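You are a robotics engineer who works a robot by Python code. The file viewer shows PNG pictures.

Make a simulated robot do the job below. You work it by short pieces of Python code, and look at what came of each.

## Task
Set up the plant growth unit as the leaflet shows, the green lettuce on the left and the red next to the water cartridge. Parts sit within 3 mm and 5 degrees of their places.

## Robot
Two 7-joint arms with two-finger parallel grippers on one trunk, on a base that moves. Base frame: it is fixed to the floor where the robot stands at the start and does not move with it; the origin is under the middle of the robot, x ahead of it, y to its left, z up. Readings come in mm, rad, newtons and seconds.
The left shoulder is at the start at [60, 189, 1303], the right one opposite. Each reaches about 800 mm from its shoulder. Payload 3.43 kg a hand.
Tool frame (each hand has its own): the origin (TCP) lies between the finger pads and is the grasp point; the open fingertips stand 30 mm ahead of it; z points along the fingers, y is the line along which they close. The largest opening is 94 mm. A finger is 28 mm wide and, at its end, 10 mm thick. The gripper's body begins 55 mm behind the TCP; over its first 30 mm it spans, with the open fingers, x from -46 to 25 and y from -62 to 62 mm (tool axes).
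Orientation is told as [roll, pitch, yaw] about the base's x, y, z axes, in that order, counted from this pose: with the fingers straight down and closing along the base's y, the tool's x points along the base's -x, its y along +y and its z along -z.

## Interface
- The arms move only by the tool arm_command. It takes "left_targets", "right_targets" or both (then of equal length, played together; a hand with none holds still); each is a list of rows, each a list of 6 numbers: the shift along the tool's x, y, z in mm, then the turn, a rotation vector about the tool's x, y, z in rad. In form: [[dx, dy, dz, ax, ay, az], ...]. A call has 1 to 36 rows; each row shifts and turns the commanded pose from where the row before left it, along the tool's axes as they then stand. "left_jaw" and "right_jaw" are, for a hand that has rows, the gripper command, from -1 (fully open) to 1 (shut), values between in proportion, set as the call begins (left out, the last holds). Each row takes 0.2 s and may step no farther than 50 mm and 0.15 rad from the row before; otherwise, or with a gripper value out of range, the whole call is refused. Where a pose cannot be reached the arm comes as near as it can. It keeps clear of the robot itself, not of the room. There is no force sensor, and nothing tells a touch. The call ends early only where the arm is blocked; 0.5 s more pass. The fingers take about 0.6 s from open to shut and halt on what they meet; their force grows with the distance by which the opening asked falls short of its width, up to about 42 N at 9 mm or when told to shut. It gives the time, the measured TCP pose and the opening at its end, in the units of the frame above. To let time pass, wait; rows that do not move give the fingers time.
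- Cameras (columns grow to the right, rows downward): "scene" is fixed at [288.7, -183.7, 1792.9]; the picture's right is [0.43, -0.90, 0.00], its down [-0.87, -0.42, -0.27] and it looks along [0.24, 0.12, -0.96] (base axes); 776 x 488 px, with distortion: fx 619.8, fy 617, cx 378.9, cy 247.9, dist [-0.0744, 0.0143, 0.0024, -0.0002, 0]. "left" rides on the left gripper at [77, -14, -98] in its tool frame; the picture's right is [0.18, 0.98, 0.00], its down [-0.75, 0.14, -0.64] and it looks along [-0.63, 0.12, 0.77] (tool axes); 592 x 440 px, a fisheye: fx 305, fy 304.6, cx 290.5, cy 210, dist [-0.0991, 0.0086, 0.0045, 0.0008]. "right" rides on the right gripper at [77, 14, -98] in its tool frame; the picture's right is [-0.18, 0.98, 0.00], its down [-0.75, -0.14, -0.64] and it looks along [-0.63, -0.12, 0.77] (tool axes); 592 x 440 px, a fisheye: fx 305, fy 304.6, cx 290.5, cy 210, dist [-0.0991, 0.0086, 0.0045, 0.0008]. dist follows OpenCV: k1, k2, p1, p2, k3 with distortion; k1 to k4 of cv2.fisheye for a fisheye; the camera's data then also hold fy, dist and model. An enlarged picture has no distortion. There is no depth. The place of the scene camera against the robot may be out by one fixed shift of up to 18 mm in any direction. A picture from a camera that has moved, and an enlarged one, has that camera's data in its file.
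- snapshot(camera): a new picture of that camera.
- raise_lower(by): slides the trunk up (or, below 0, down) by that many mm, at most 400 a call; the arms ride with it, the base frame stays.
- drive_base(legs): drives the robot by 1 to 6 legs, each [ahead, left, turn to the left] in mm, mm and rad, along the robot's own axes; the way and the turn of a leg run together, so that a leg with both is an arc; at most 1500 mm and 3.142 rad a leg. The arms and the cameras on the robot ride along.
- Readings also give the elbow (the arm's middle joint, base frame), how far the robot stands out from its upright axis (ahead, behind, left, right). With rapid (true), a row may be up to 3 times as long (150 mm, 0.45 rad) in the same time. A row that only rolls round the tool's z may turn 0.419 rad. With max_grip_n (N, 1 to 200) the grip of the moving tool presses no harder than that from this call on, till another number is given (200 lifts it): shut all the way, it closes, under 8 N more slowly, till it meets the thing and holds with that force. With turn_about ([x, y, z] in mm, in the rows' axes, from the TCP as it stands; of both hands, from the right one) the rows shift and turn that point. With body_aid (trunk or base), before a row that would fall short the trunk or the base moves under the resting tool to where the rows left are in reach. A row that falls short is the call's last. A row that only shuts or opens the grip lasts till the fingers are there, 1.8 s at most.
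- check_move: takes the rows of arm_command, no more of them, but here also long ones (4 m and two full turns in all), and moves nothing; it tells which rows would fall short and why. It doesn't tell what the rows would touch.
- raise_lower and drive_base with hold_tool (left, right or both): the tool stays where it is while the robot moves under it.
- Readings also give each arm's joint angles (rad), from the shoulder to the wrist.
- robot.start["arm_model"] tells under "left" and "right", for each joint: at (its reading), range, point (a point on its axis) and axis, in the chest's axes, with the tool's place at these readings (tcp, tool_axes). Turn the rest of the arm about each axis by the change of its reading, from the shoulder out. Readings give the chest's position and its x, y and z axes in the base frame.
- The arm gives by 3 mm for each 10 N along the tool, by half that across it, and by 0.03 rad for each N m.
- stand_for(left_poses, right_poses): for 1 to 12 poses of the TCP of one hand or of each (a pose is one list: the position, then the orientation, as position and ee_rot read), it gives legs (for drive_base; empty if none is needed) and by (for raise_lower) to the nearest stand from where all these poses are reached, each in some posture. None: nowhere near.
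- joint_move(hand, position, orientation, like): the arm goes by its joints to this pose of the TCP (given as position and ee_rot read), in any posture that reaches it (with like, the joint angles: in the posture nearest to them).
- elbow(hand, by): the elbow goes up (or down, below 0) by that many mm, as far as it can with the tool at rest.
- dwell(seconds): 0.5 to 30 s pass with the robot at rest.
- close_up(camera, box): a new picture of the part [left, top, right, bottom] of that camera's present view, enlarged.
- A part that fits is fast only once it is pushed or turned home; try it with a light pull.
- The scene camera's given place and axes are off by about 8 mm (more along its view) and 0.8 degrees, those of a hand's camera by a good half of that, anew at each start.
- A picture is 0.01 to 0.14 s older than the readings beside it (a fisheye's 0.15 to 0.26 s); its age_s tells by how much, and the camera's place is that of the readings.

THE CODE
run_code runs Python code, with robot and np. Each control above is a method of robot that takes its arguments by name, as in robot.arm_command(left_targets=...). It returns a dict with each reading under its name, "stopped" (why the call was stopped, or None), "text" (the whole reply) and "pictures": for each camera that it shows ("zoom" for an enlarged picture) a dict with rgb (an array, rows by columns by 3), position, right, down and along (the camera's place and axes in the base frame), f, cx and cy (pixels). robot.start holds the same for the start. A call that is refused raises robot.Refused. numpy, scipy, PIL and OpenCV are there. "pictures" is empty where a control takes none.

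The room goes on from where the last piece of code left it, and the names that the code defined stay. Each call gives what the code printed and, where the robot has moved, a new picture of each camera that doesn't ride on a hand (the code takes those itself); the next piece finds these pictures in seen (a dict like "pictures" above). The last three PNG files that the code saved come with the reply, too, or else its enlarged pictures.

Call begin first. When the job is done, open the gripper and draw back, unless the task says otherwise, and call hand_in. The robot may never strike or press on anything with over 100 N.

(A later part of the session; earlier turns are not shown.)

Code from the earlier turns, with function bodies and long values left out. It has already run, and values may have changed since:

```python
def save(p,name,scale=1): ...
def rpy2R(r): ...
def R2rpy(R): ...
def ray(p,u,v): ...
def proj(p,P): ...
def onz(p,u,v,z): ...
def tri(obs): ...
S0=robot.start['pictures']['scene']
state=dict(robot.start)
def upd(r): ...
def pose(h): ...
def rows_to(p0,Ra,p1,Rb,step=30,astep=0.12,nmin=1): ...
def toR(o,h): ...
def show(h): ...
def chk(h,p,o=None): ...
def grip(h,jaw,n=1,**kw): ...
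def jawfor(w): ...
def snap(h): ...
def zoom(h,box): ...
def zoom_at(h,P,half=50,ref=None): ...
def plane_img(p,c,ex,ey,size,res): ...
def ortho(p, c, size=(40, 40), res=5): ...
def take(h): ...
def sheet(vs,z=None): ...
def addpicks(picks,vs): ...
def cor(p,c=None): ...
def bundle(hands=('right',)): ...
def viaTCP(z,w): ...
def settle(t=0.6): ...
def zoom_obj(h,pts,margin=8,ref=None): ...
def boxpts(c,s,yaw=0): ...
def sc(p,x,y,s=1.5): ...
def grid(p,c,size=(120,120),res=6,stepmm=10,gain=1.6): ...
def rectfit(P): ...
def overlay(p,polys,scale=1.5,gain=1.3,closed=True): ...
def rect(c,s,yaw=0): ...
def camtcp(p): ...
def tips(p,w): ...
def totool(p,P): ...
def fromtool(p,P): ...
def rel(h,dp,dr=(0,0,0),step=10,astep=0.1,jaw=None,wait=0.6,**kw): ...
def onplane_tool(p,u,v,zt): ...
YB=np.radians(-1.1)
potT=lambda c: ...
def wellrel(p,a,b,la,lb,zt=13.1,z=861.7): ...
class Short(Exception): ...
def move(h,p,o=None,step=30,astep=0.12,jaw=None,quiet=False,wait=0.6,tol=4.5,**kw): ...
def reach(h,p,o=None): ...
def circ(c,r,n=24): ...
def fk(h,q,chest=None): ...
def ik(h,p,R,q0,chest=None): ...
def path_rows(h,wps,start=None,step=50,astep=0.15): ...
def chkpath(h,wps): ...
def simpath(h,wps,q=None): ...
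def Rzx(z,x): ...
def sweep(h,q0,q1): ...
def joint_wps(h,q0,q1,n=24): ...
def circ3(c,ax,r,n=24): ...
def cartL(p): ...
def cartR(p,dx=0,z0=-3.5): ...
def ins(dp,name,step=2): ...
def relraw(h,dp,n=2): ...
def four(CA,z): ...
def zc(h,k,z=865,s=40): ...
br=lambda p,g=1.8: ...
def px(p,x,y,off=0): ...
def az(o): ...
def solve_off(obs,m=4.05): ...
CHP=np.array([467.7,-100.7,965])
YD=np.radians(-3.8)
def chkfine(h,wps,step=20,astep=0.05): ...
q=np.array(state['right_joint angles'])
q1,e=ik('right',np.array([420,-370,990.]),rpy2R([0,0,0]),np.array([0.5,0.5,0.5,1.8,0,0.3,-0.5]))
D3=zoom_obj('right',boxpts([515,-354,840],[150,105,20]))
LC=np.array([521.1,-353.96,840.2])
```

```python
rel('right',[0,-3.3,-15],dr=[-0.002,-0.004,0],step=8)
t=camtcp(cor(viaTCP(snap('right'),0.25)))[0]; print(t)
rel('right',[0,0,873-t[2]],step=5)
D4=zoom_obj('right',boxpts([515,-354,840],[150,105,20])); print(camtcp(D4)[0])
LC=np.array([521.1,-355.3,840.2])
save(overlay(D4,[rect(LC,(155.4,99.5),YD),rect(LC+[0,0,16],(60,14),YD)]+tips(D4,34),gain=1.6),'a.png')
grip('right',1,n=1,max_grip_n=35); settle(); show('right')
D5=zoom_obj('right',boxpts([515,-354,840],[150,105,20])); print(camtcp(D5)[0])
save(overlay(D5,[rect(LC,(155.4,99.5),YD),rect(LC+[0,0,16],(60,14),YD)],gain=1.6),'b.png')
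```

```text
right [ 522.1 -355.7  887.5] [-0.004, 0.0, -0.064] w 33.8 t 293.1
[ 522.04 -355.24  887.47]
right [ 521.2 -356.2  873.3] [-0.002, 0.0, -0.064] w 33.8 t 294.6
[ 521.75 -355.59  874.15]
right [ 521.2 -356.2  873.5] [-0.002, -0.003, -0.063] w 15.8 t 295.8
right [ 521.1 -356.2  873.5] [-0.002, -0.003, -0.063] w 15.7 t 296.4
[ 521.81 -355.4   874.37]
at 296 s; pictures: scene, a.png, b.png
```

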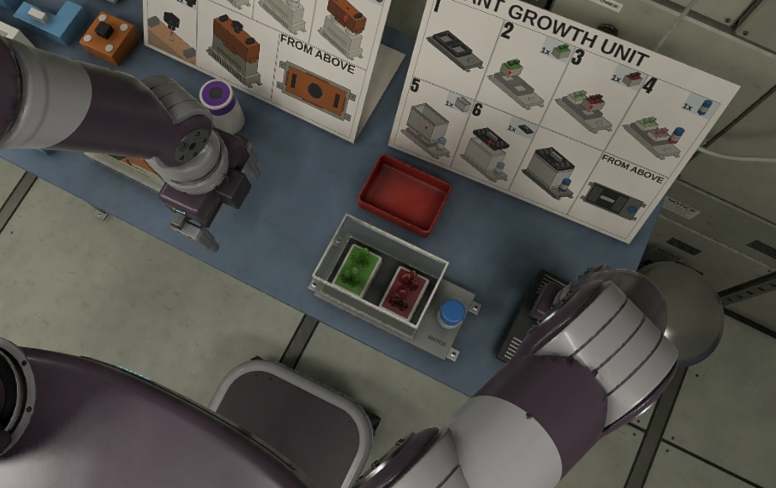

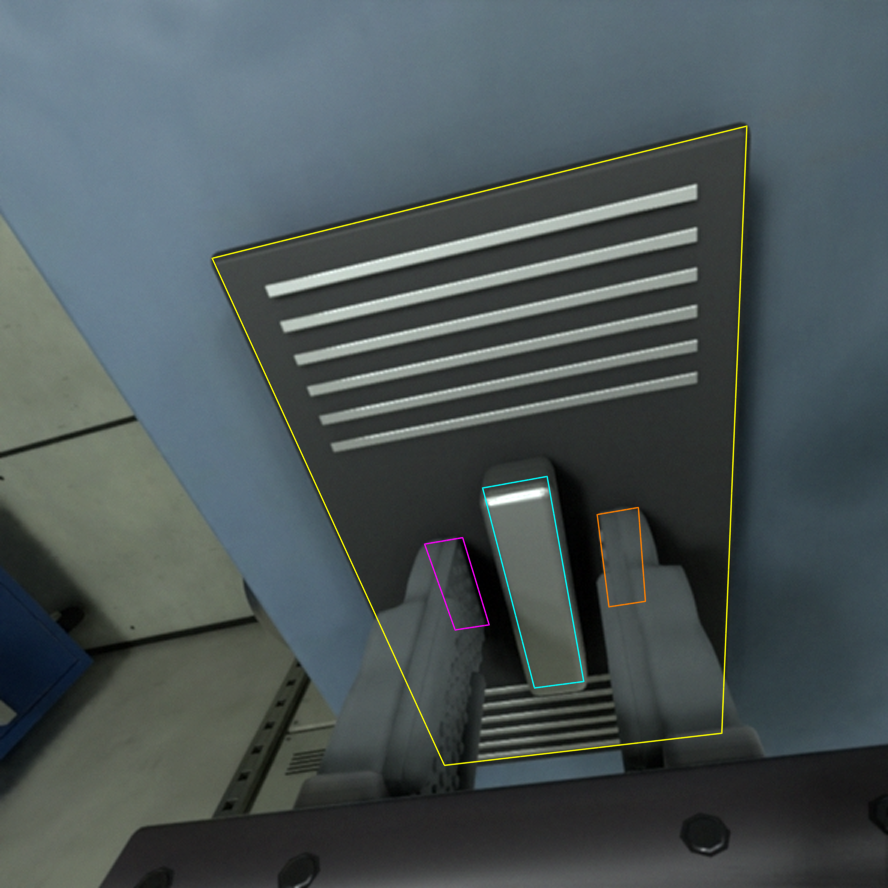

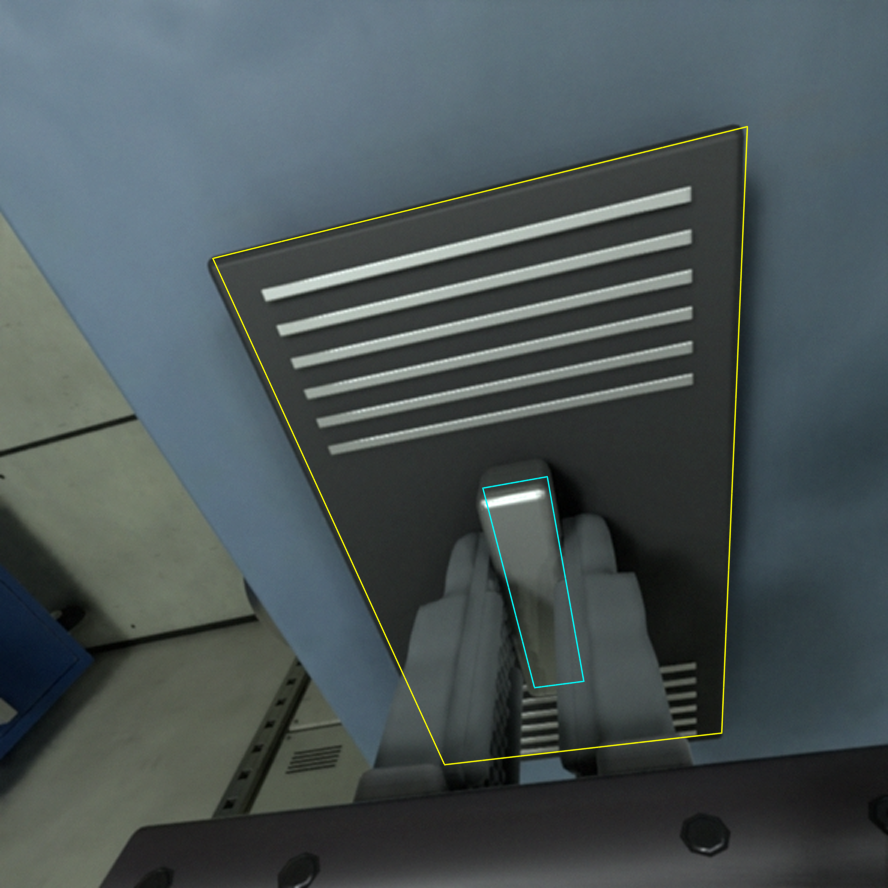

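```python
lidT=[totool(D5,rect(LC+[0.2,-0.7,0],(155.4,99.5),YD))]; print(lidT[0].mean(0))
rel('right',[0,0,20],step=5)
D6=zoom_obj('right',boxpts([515,-354,860],[150,105,20]))
save(overlay(D6,[fromtool(D6,q) for q in lidT],gain=1.6),'a.png')
assert 13<state['right_gripper_width']<18
move('right',[521,-355,1060],step=20,tol=7)
D7=zoom_obj('left',boxpts([521,-355,1020],[170,110,60])); save(overlay(D7,[fromtool(cor(snap('right')),q) for q in lidT],gain=1.4),'b.png')
```

```text
[ 0.57 -0.56 34.17]
right [ 520.7 -356.   894.2] [-0.001, -0.002, -0.063] w 15.7 t 298.3
right [ 523.1 -353.8 1058. ] [-0.001, -0.002, -0.063] w 15.7 t 301.1
at 301 s; pictures: scene, a.png, b.png
```

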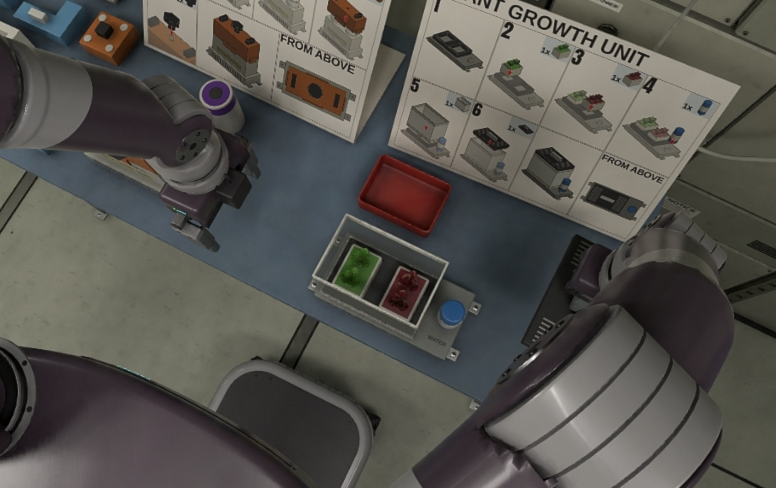

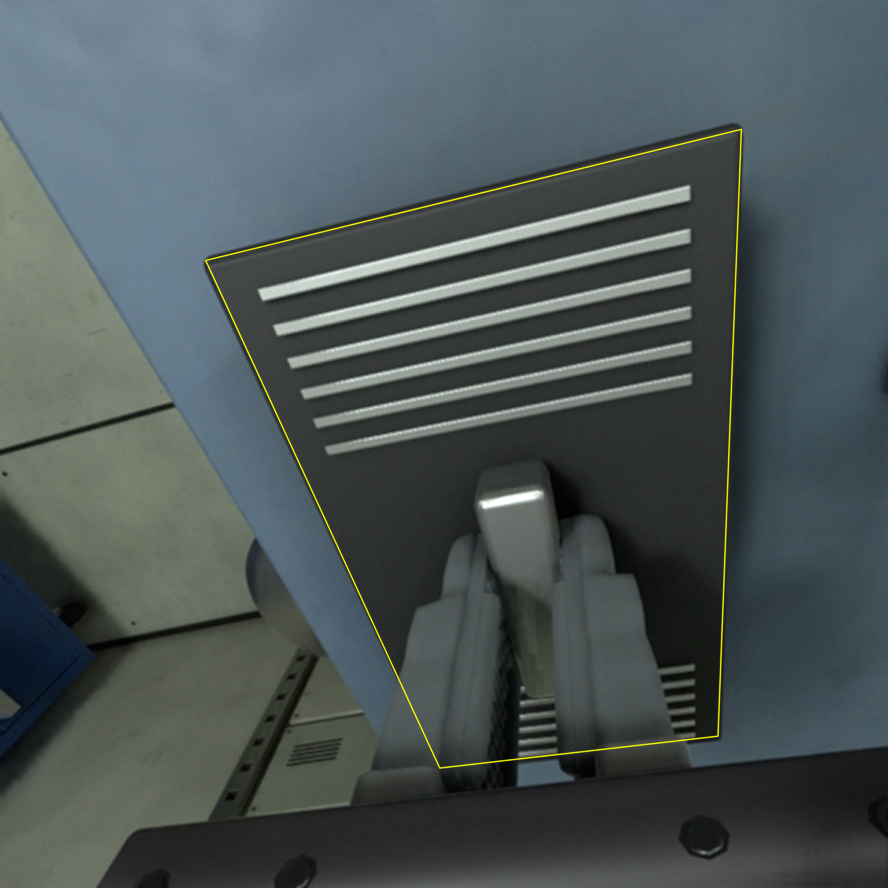

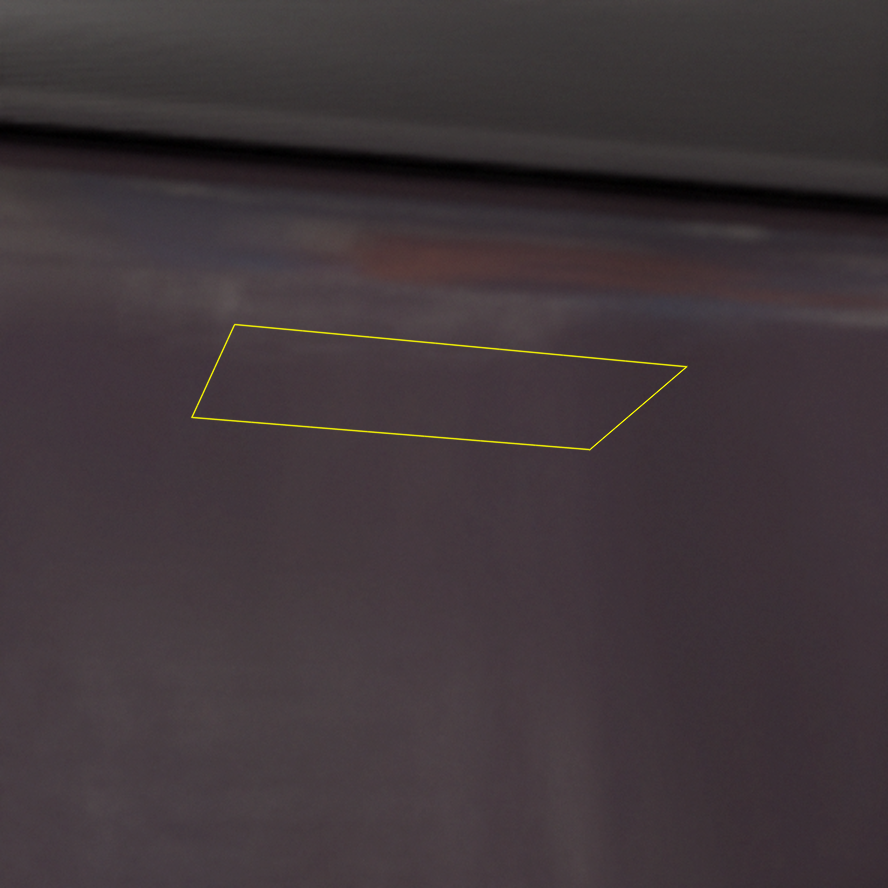

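```python
Rl_=Rzx([0,-0.55,-0.83],[0,1,-1])
if chkfine('left',[([430,75,1015],Rl_)]): move('left',[430,75,1015],Rl_,step=15,astep=0.08,tol=7)
Rd=rpy2R([0,0,np.pi/2+YB-0.003]); cL=lidT[0].mean(0); pd=np.array([467.4,-100.9,0])-Rd@np.array([cL[0],cL[1],0]); print(pd)
assert chkfine('right',[([480,-260,1060],[0,0,0.9]),([pd[0],pd[1],1060],Rd)],step=20,astep=0.1)
move('right',[480,-260,1060],[0,0,0.9],step=15,astep=0.08,tol=7,wait=0)
move('right',[pd[0],pd[1],1060],Rd,step=15,astep=0.08,tol=7)
move('right',[pd[0],pd[1],1030],Rd,step=8)
E1=zoom_obj('left',boxpts([467,-60,975],[110,90,50])); E2=zoom_obj('right',boxpts([467,-120,975],[110,130,30])); print(camtcp(E2)[0])
save(overlay(E1,[rect(CHP,(99.2,155.2),YB),fromtool(E2,lidT[0])],gain=1.4),'a.png'); save(overlay(E2,[rect(CHP,(99.2,155.2),YB),fromtool(E2,lidT[0])],gain=1.4),'b.png')
```

```text
left 12 every row is in reach
left [ 427.4   74.4 1016. ] [0.007, -0.587, -1.577] w 94.1 t 304.3
[ 466.85 -100.31    0.  ]
right 19 every row is in reach
right [ 479.7 -261.  1059.6] [0.002, -0.003, 0.897] w 15.7 t 308.0
right [ 467.1 -102.5 1058. ] [0.001, 0.003, 1.547] w 15.7 t 311.8
right [ 467.   -99.  1032.6] [0.001, 0.003, 1.547] w 15.7 t 313.5
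[ 466.49  -99.19 1031.97]
at 314 s; pictures: scene, a.png, b.png
```

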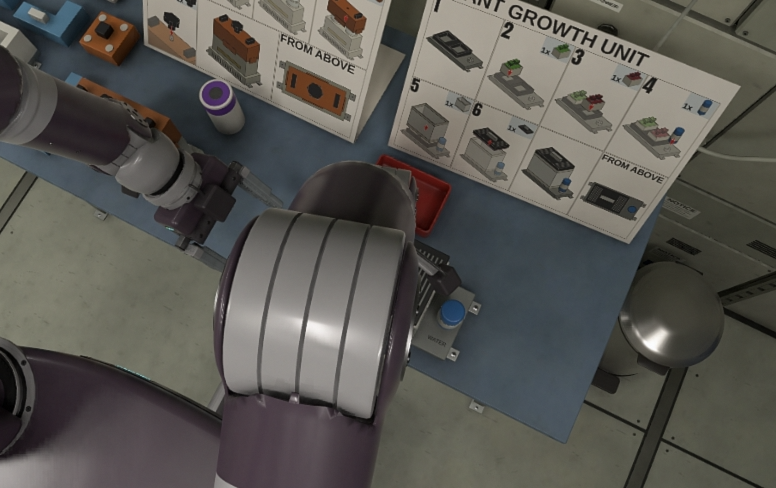

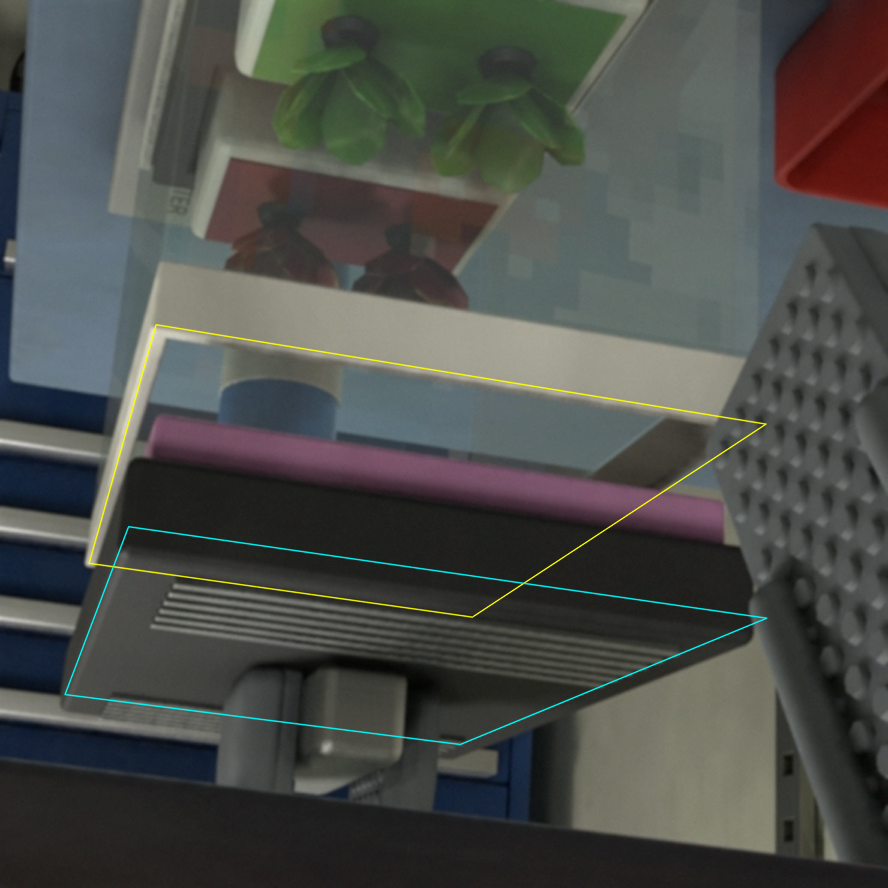

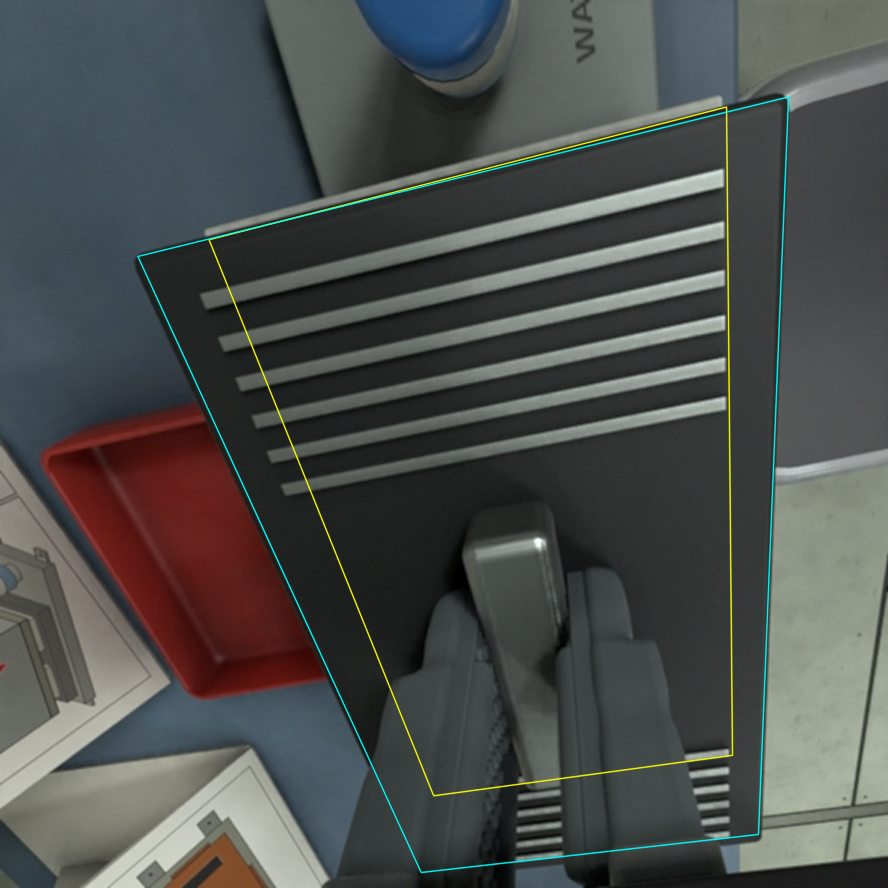

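```python
a=onz(*sc(E2,204,231),965); b=onz(*sc(E2,722,96),965)
c=fromtool(E2,onplane_tool(*sc(E2,135,258),35)); d=fromtool(E2,onplane_tool(*sc(E2,790,94),35))
print(a,b,np.linalg.norm(a-b),c,d,np.linalg.norm(c-d))
ya=np.arctan2(*(a-b)[[1,0]]); yl=np.arctan2(*(c-d)[[1,0]]); print('yaw chamber',np.degrees(ya),'lid',np.degrees(yl),'edge mid diff',(a+b)/2-(c+d)/2)
Q1=zoom_obj('left',boxpts([419,-22,980],[30,30,50]),margin=2); Q2=zoom_obj('left',boxpts([416,-177,980],[30,30,50]),margin=2)
save(np.hstack([br(Q1,1.5),br(Q2,1.5)]),'a.png',1.3)
```

```text
[ 516.02 -180.61  965.  ] [ 417.29 -178.87  965.  ] 98.75133666908884 [ 515.65 -178.76  997.15] [ 414.6  -176.4   997.25] 101.07156461966986
yaw chamber -1.0120784730189543 lid -1.3366040041751168 edge mid diff [  1.53  -2.16 -32.2 ]
at 314 s; pictures: a.png
```

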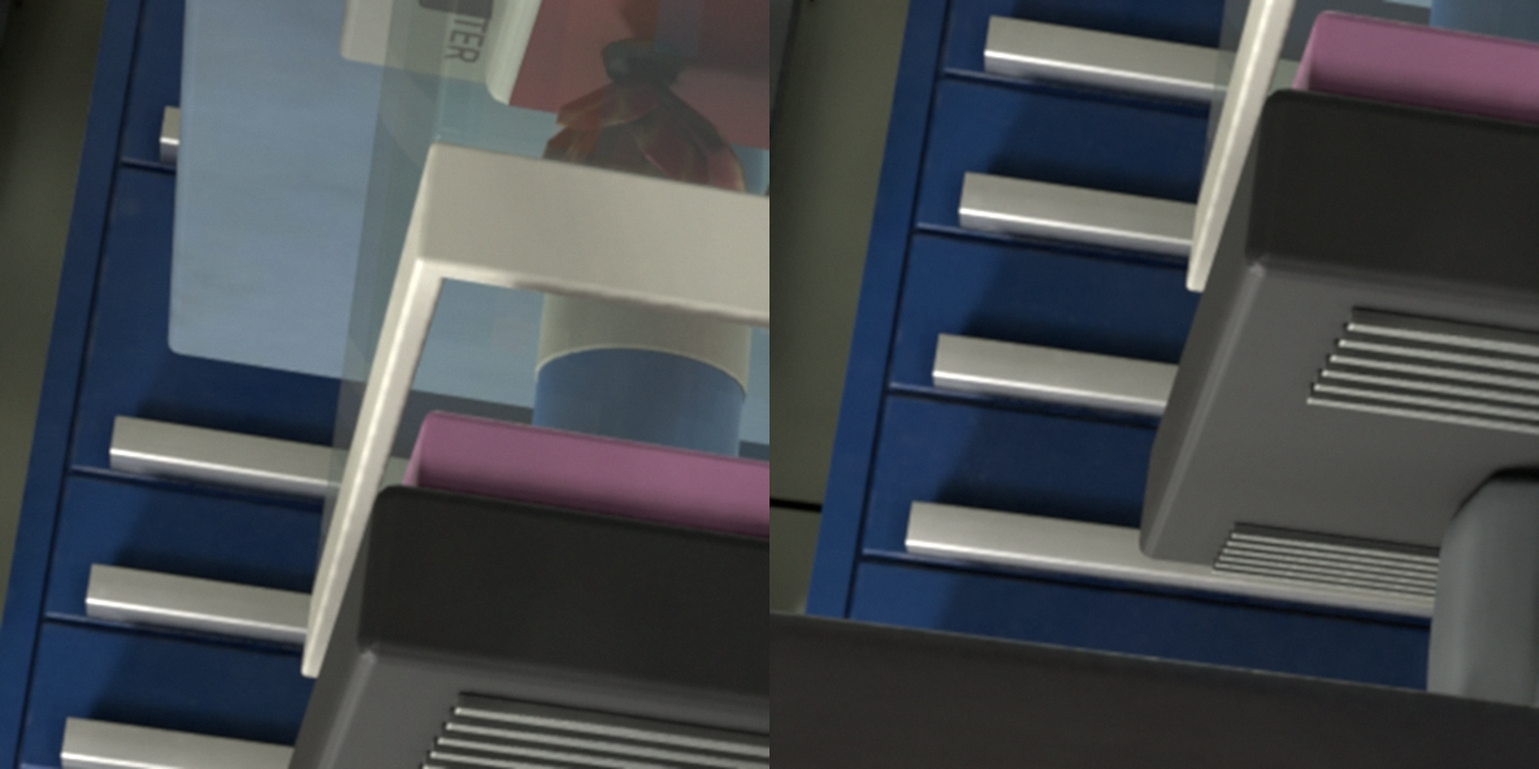

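```python
def sight(name,P,ch,ld):
    c=az(ch[0])[0]; a=np.mean([az(o)[1] for o in ch]); b=np.mean([az(o)[1] for o in ld]); D=np.linalg.norm(np.array(P)-c)
    print(name,'azimuth',np.degrees(a).round(1),'lid minus rim (mm, along',np.round([-np.sin(a),np.cos(a)],2),')',round((b-a)*D,2))
sight('nl',(419,-22),[px(Q1,434,143),px(Q1,417,259)],[px(Q1,376,492),px(Q1,359,650)])
sight('nr',(416,-177),[px(Q2,1187,287,1)],[px(Q2,1141,548,1)])
rel('right',[1.2,-1.9,-9],dr=[0,-0.002,0.005],step=3)
E3=zoom_obj('right',boxpts([467,-120,975],[110,130,30])); print(camtcp(E3)[0])
Q1=zoom_obj('left',boxpts([419,-22,980],[30,30,50]),margin=2); Q2=zoom_obj('left',boxpts([416,-177,980],[30,30,50]),margin=2)
save(np.hstack([br(Q1,1.5),br(Q2,1.5)]),'a.png',1.3); save(br(E3,1.4),'b.png',1.5)
```

```text
nl azimuth -88.0 lid minus rim (mm, along [1.   0.04] ) -0.79
nr azimuth -89.3 lid minus rim (mm, along [1.   0.01] ) -1.29
right [ 466.9 -101.3 1021.9] [-0.007, 0.0, 1.558] w 15.7 t 315.2
[ 466.65 -100.85 1023.1 ]
at 315 s; pictures: scene, a.png, b.png
```

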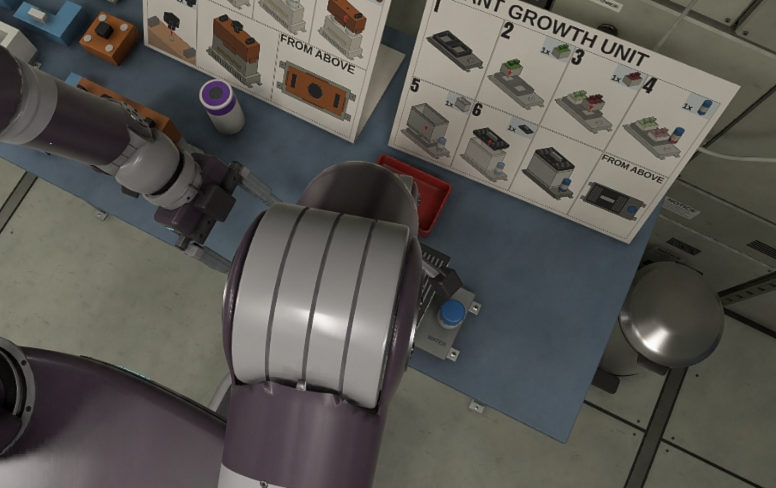

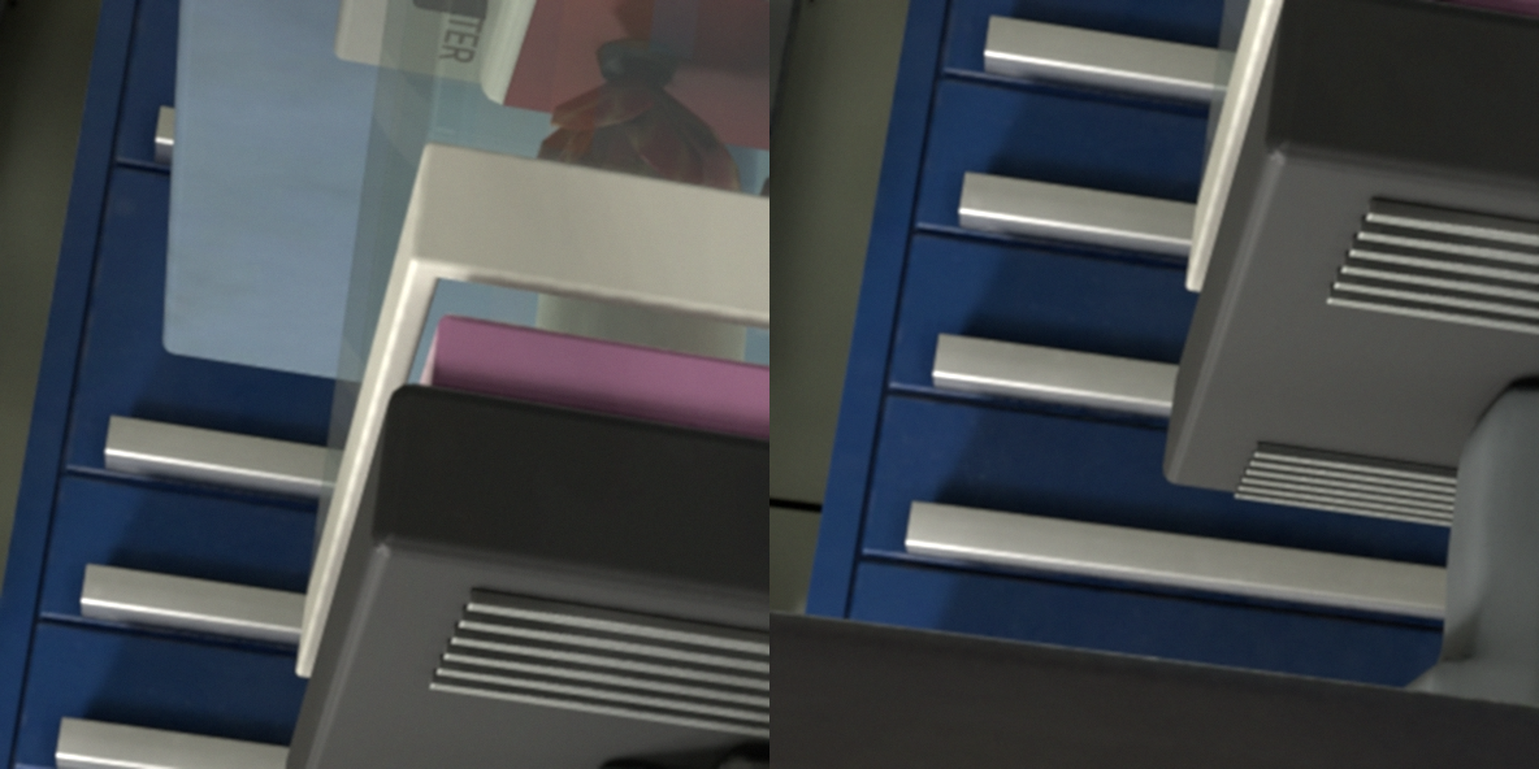

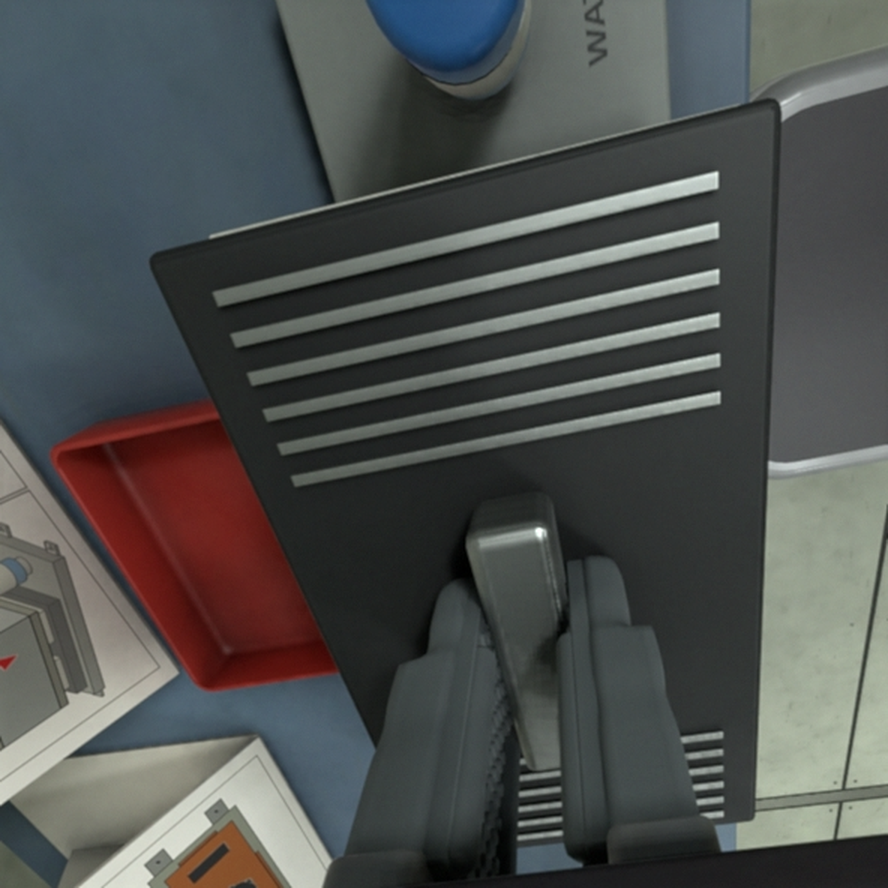

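```python
sight('nl',(419,-22),[px(Q1,428,143),px(Q1,411,259)],[px(Q1,391,392),px(Q1,373,542)])
sight('nr',(416,-177),[px(Q2,1187,287,1)],[px(Q2,1164,474,1)])
a=onz(*sc(E3,208,235),965); b=onz(*sc(E3,728,105),965)
c=fromtool(E3,onplane_tool(*sc(E3,149,257),33)); d=fromtool(E3,onplane_tool(*sc(E3,781,96),33)); print(a,b,c,d,(a+b)/2-(c+d)/2)
```

```text
nl azimuth -88.0 lid minus rim (mm, along [1.   0.04] ) -0.22
nr azimuth -89.3 lid minus rim (mm, along [1.   0.01] ) 0.37
[ 515.77 -181.22  965.  ] [ 418.72 -179.62  965.  ] [ 515.92 -179.93  990.45] [ 416.52 -178.72  989.76] [  1.02  -1.1  -25.1 ]
at 315 s; pictures: none, as the robot has not moved
```

```python
rel('right',[0,-0.8,-2],dr=[0,0,-0.003],step=2)
E4=zoom_obj('right',boxpts([467,-120,975],[110,130,30])); print(camtcp(E4)[0]); Q1=zoom_obj('left',boxpts([419,-22,980],[30,30,50]),margin=2)
relraw('right',[0,0,-4],n=3)
E5=zoom_obj('right',boxpts([467,-120,975],[110,130,30])); Q2=zoom_obj('left',boxpts([419,-22,980],[30,30,50]),margin=2); show('right')
save(np.hstack([br(Q1,1.5),br(Q2,1.5)]),'a.png',1.2); save(np.hstack([overlay(E,[fromtool(E,lidT[0])],scale=1.2) for E in (E4,E5)]),'b.png')
```

```text
right [ 467.3 -101.7 1020.1] [-0.006, 0.001, 1.556] w 15.7 t 316.5
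[ 468.14 -102.99 1020.56]
[0, 0, -4] -> [467.0, -100.9, 1016.6] [ 468.82 -102.42 1015.91] [-0.255, 0.408, 0.578, 1.782, -0.003, 0.365, -1.299] 15.7
right [ 467.  -100.9 1016.6] [-0.006, 0.001, 1.556] w 15.7 t 317.9
at 318 s; pictures: scene, a.png, b.png
```

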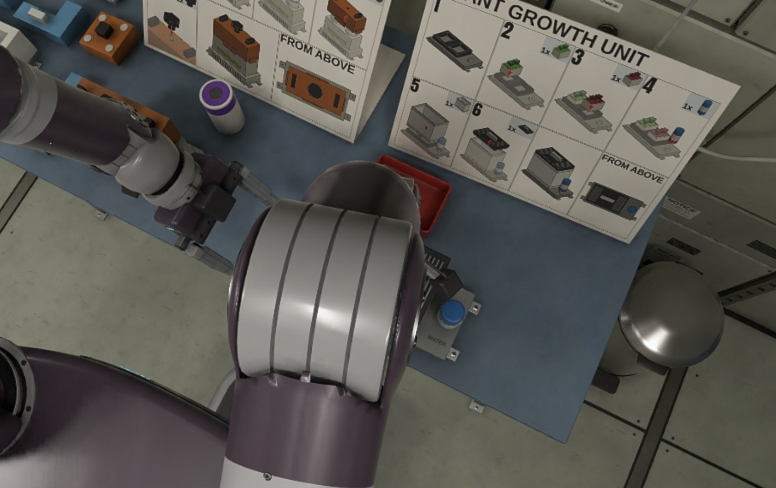

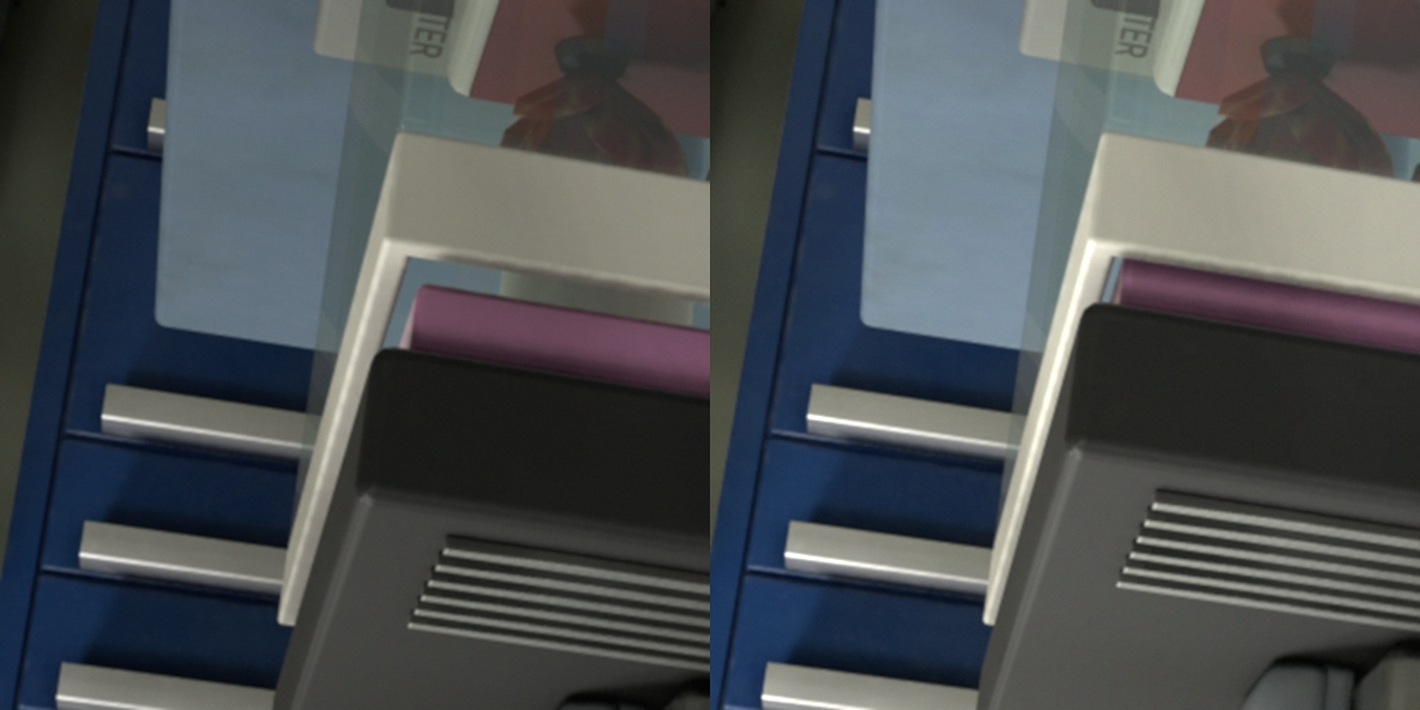

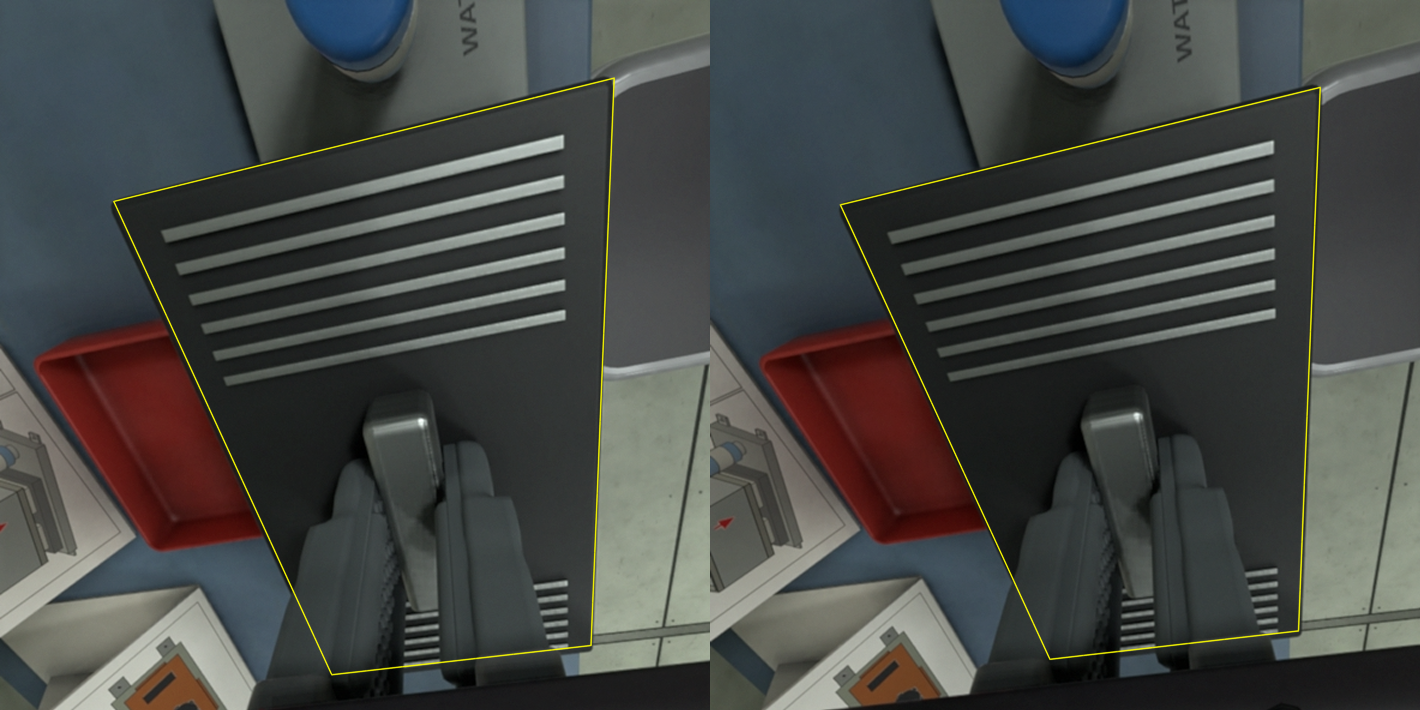

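```python
relraw('right',[0,0,-3],n=2)
Q1=zoom_obj('left',boxpts([419,-22,975],[30,30,50]),margin=2)
relraw('right',[0,0,-3],n=2)
Q2=zoom_obj('left',boxpts([419,-22,975],[30,30,50]),margin=2); E5=zoom_obj('right',boxpts([467,-120,975],[110,130,30])); show('right')
save(np.hstack([br(Q1,1.5),br(Q2,1.5)]),'a.png',1.2); save(overlay(E5,[fromtool(E5,lidT[0])],scale=1.2),'b.png')
```

```text
[0, 0, -3] -> [468.2, -101.4, 1014.2] [ 466.82 -101.92 1012.81] [-0.255, 0.414, 0.581, 1.78, -0.005, 0.358, -1.299] 15.7
[0, 0, -3] -> [467.5, -102.6, 1011.6] [ 467.73 -103.02 1010.93] [-0.253, 0.422, 0.581, 1.775, 0.0, 0.358, -1.304] 15.7
right [ 467.5 -102.6 1011.6] [-0.004, -0.001, 1.556] w 15.7 t 320.4
at 320 s; pictures: scene, a.png, b.png
```

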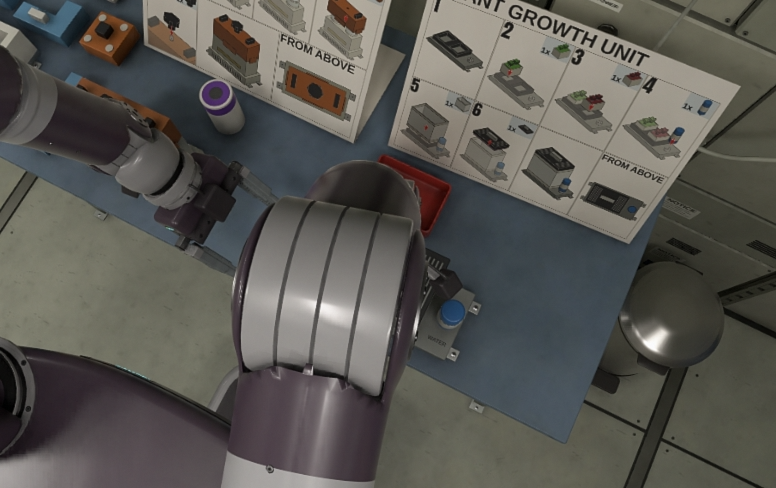

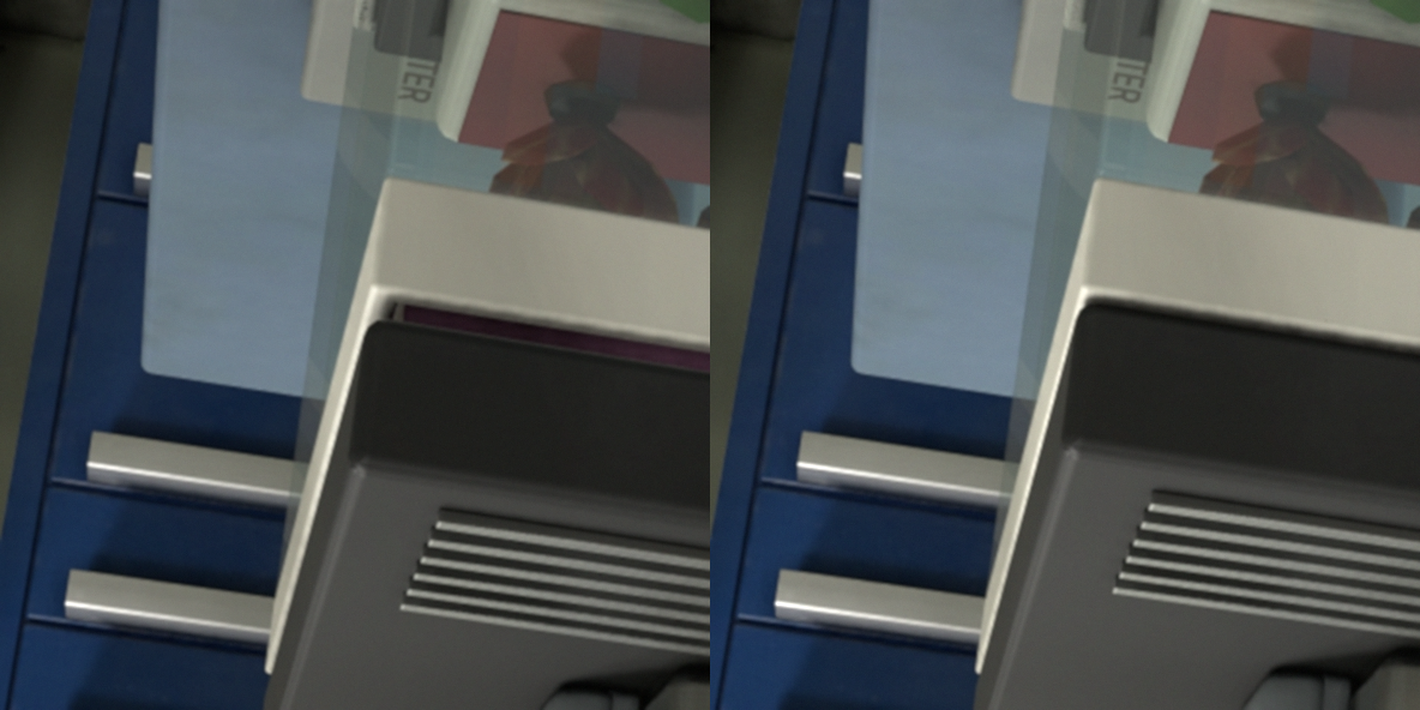

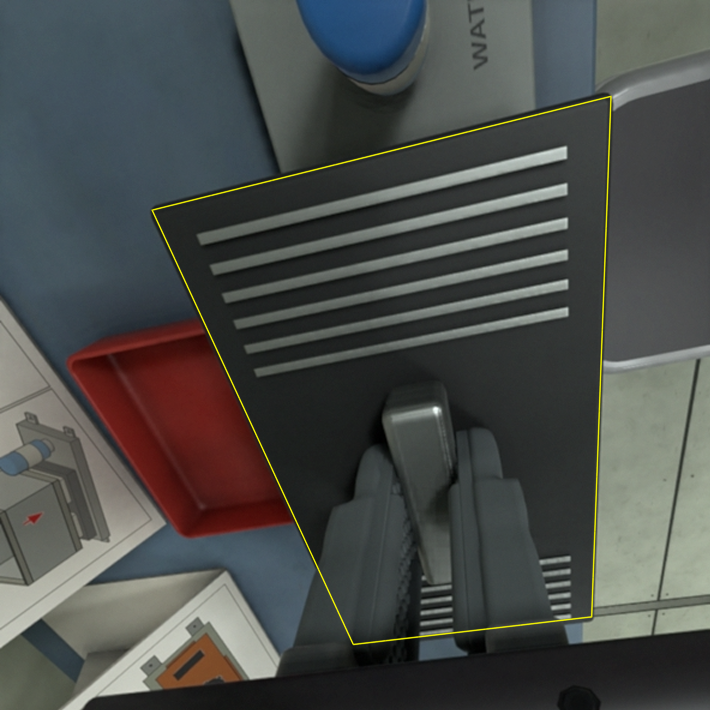

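```python
relraw('right',[0,0,-3],n=2); relraw('right',[0,0,3],n=2)
grip('right',jawfor(40),n=4); settle()
rel('right',[0,0,40],step=10,tol=7)
rel('right',[0,-40,40],step=20,jaw=-1,tol=8)
Q1=zoom_obj('left',boxpts([467,-60,920],[110,90,170])); E6=zoom_obj('right',boxpts([467,-120,960],[110,200,50]))
save(br(Q1,1.4),'a.png',1.5); save(overlay(E6,[rect([467.7,-100.7,979],(99.2,155.2),YB)],gain=1.4),'b.png')
```

```text
[0, 0, -3] -> [467.5, -102.5, 1011.4] [ 467.58 -102.89 1010.72] [-0.253, 0.426, 0.581, 1.77, -0.002, 0.361, -1.304] 15.8
[0, 0, 3] -> [467.1, -102.6, 1011.4] [ 467.26 -103.   1010.55] [-0.253, 0.422, 0.581, 1.773, -0.002, 0.36, -1.302] 15.7
right [ 468.7 -101.6 1009.9] [0.0, 0.002, 1.55] w 40.4 t 324.1
right [ 466.3 -102.1 1050.1] [0.0, 0.002, 1.55] w 40.3 t 326.8
right [ 467.8 -141.5 1089.7] [0.002, 0.002, 1.55] w 93.4 t 328.4
at 328 s; pictures: scene, a.png, b.png
```

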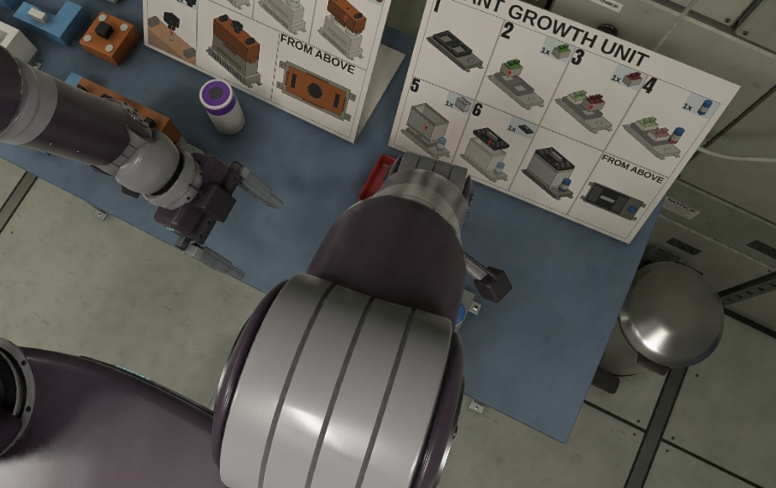

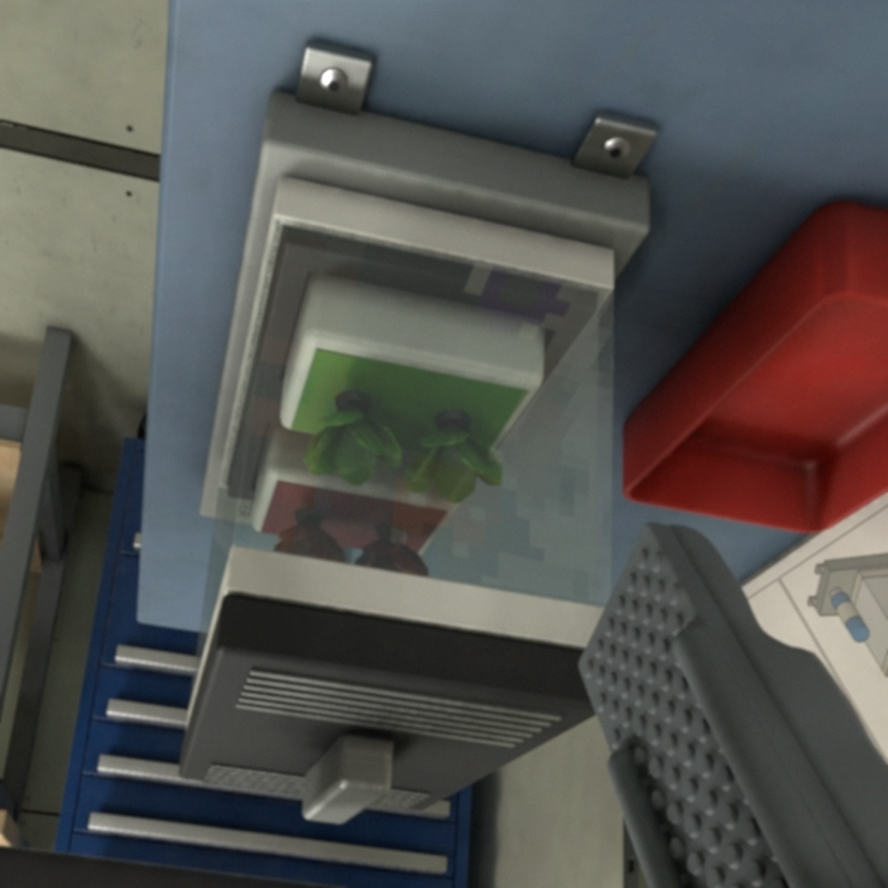

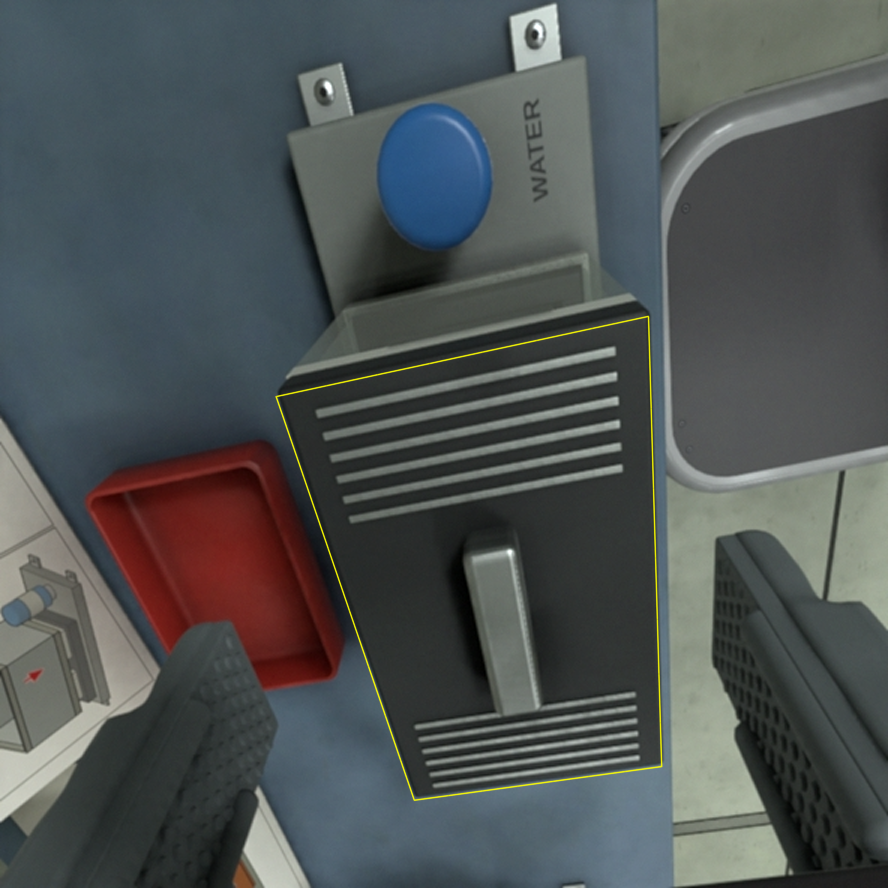

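```python
move('right',[450,-330,1080],tol=8)
Rf=Rzx([0.15,0.65,-0.75],[-0.2,-1,-1])
if chkfine('right',[([420,-345,985],Rf)]): move('right',[420,-345,985],Rf,step=15,astep=0.08,tol=8)
F1=zoom_obj('right',boxpts([467,-170,915],[110,110,160]))
im=overlay(F1,[circ([465.4,-213.5,z],16.7) for z in (851.4,924.5)],gain=1.4)
save(np.ascontiguousarray(im[::-1,::-1]),'a.png')
if chkfine('right',[([400,-380,1080],[0,0,1.2])]): move('right',[400,-380,1080],[0,0,1.2],tol=8)
if chkfine('left',[([400,140,1100],[0,0,-1.2])]): move('left',[400,140,1100],[0,0,-1.2],tol=8)
settle(3)
S1=snap('scene'); save(np.vstack([S0['rgb'],S1['rgb']]),'b.png')
save(zoom('scene',[285,185,505,375]),'c.png')
```

```text
right [ 449.2 -331.  1080. ] [0.002, 0.0, 1.55] w 93.4 t 331.1
right 15 every row is in reach
right [ 420.2 -346.6  984.8] [-0.027, -0.73, 1.38] w 93.4 t 334.3
right 15 every row is in reach
right [ 401.5 -379.8 1081.3] [-0.001, 0.006, 1.197] w 93.4 t 336.7
left 14 every row is in reach
left [ 400.5  140.1 1099.4] [-0.002, 0.004, -1.205] w 94.1 t 339.3
at 342 s; pictures: scene, a.png, b.png, c.png
```

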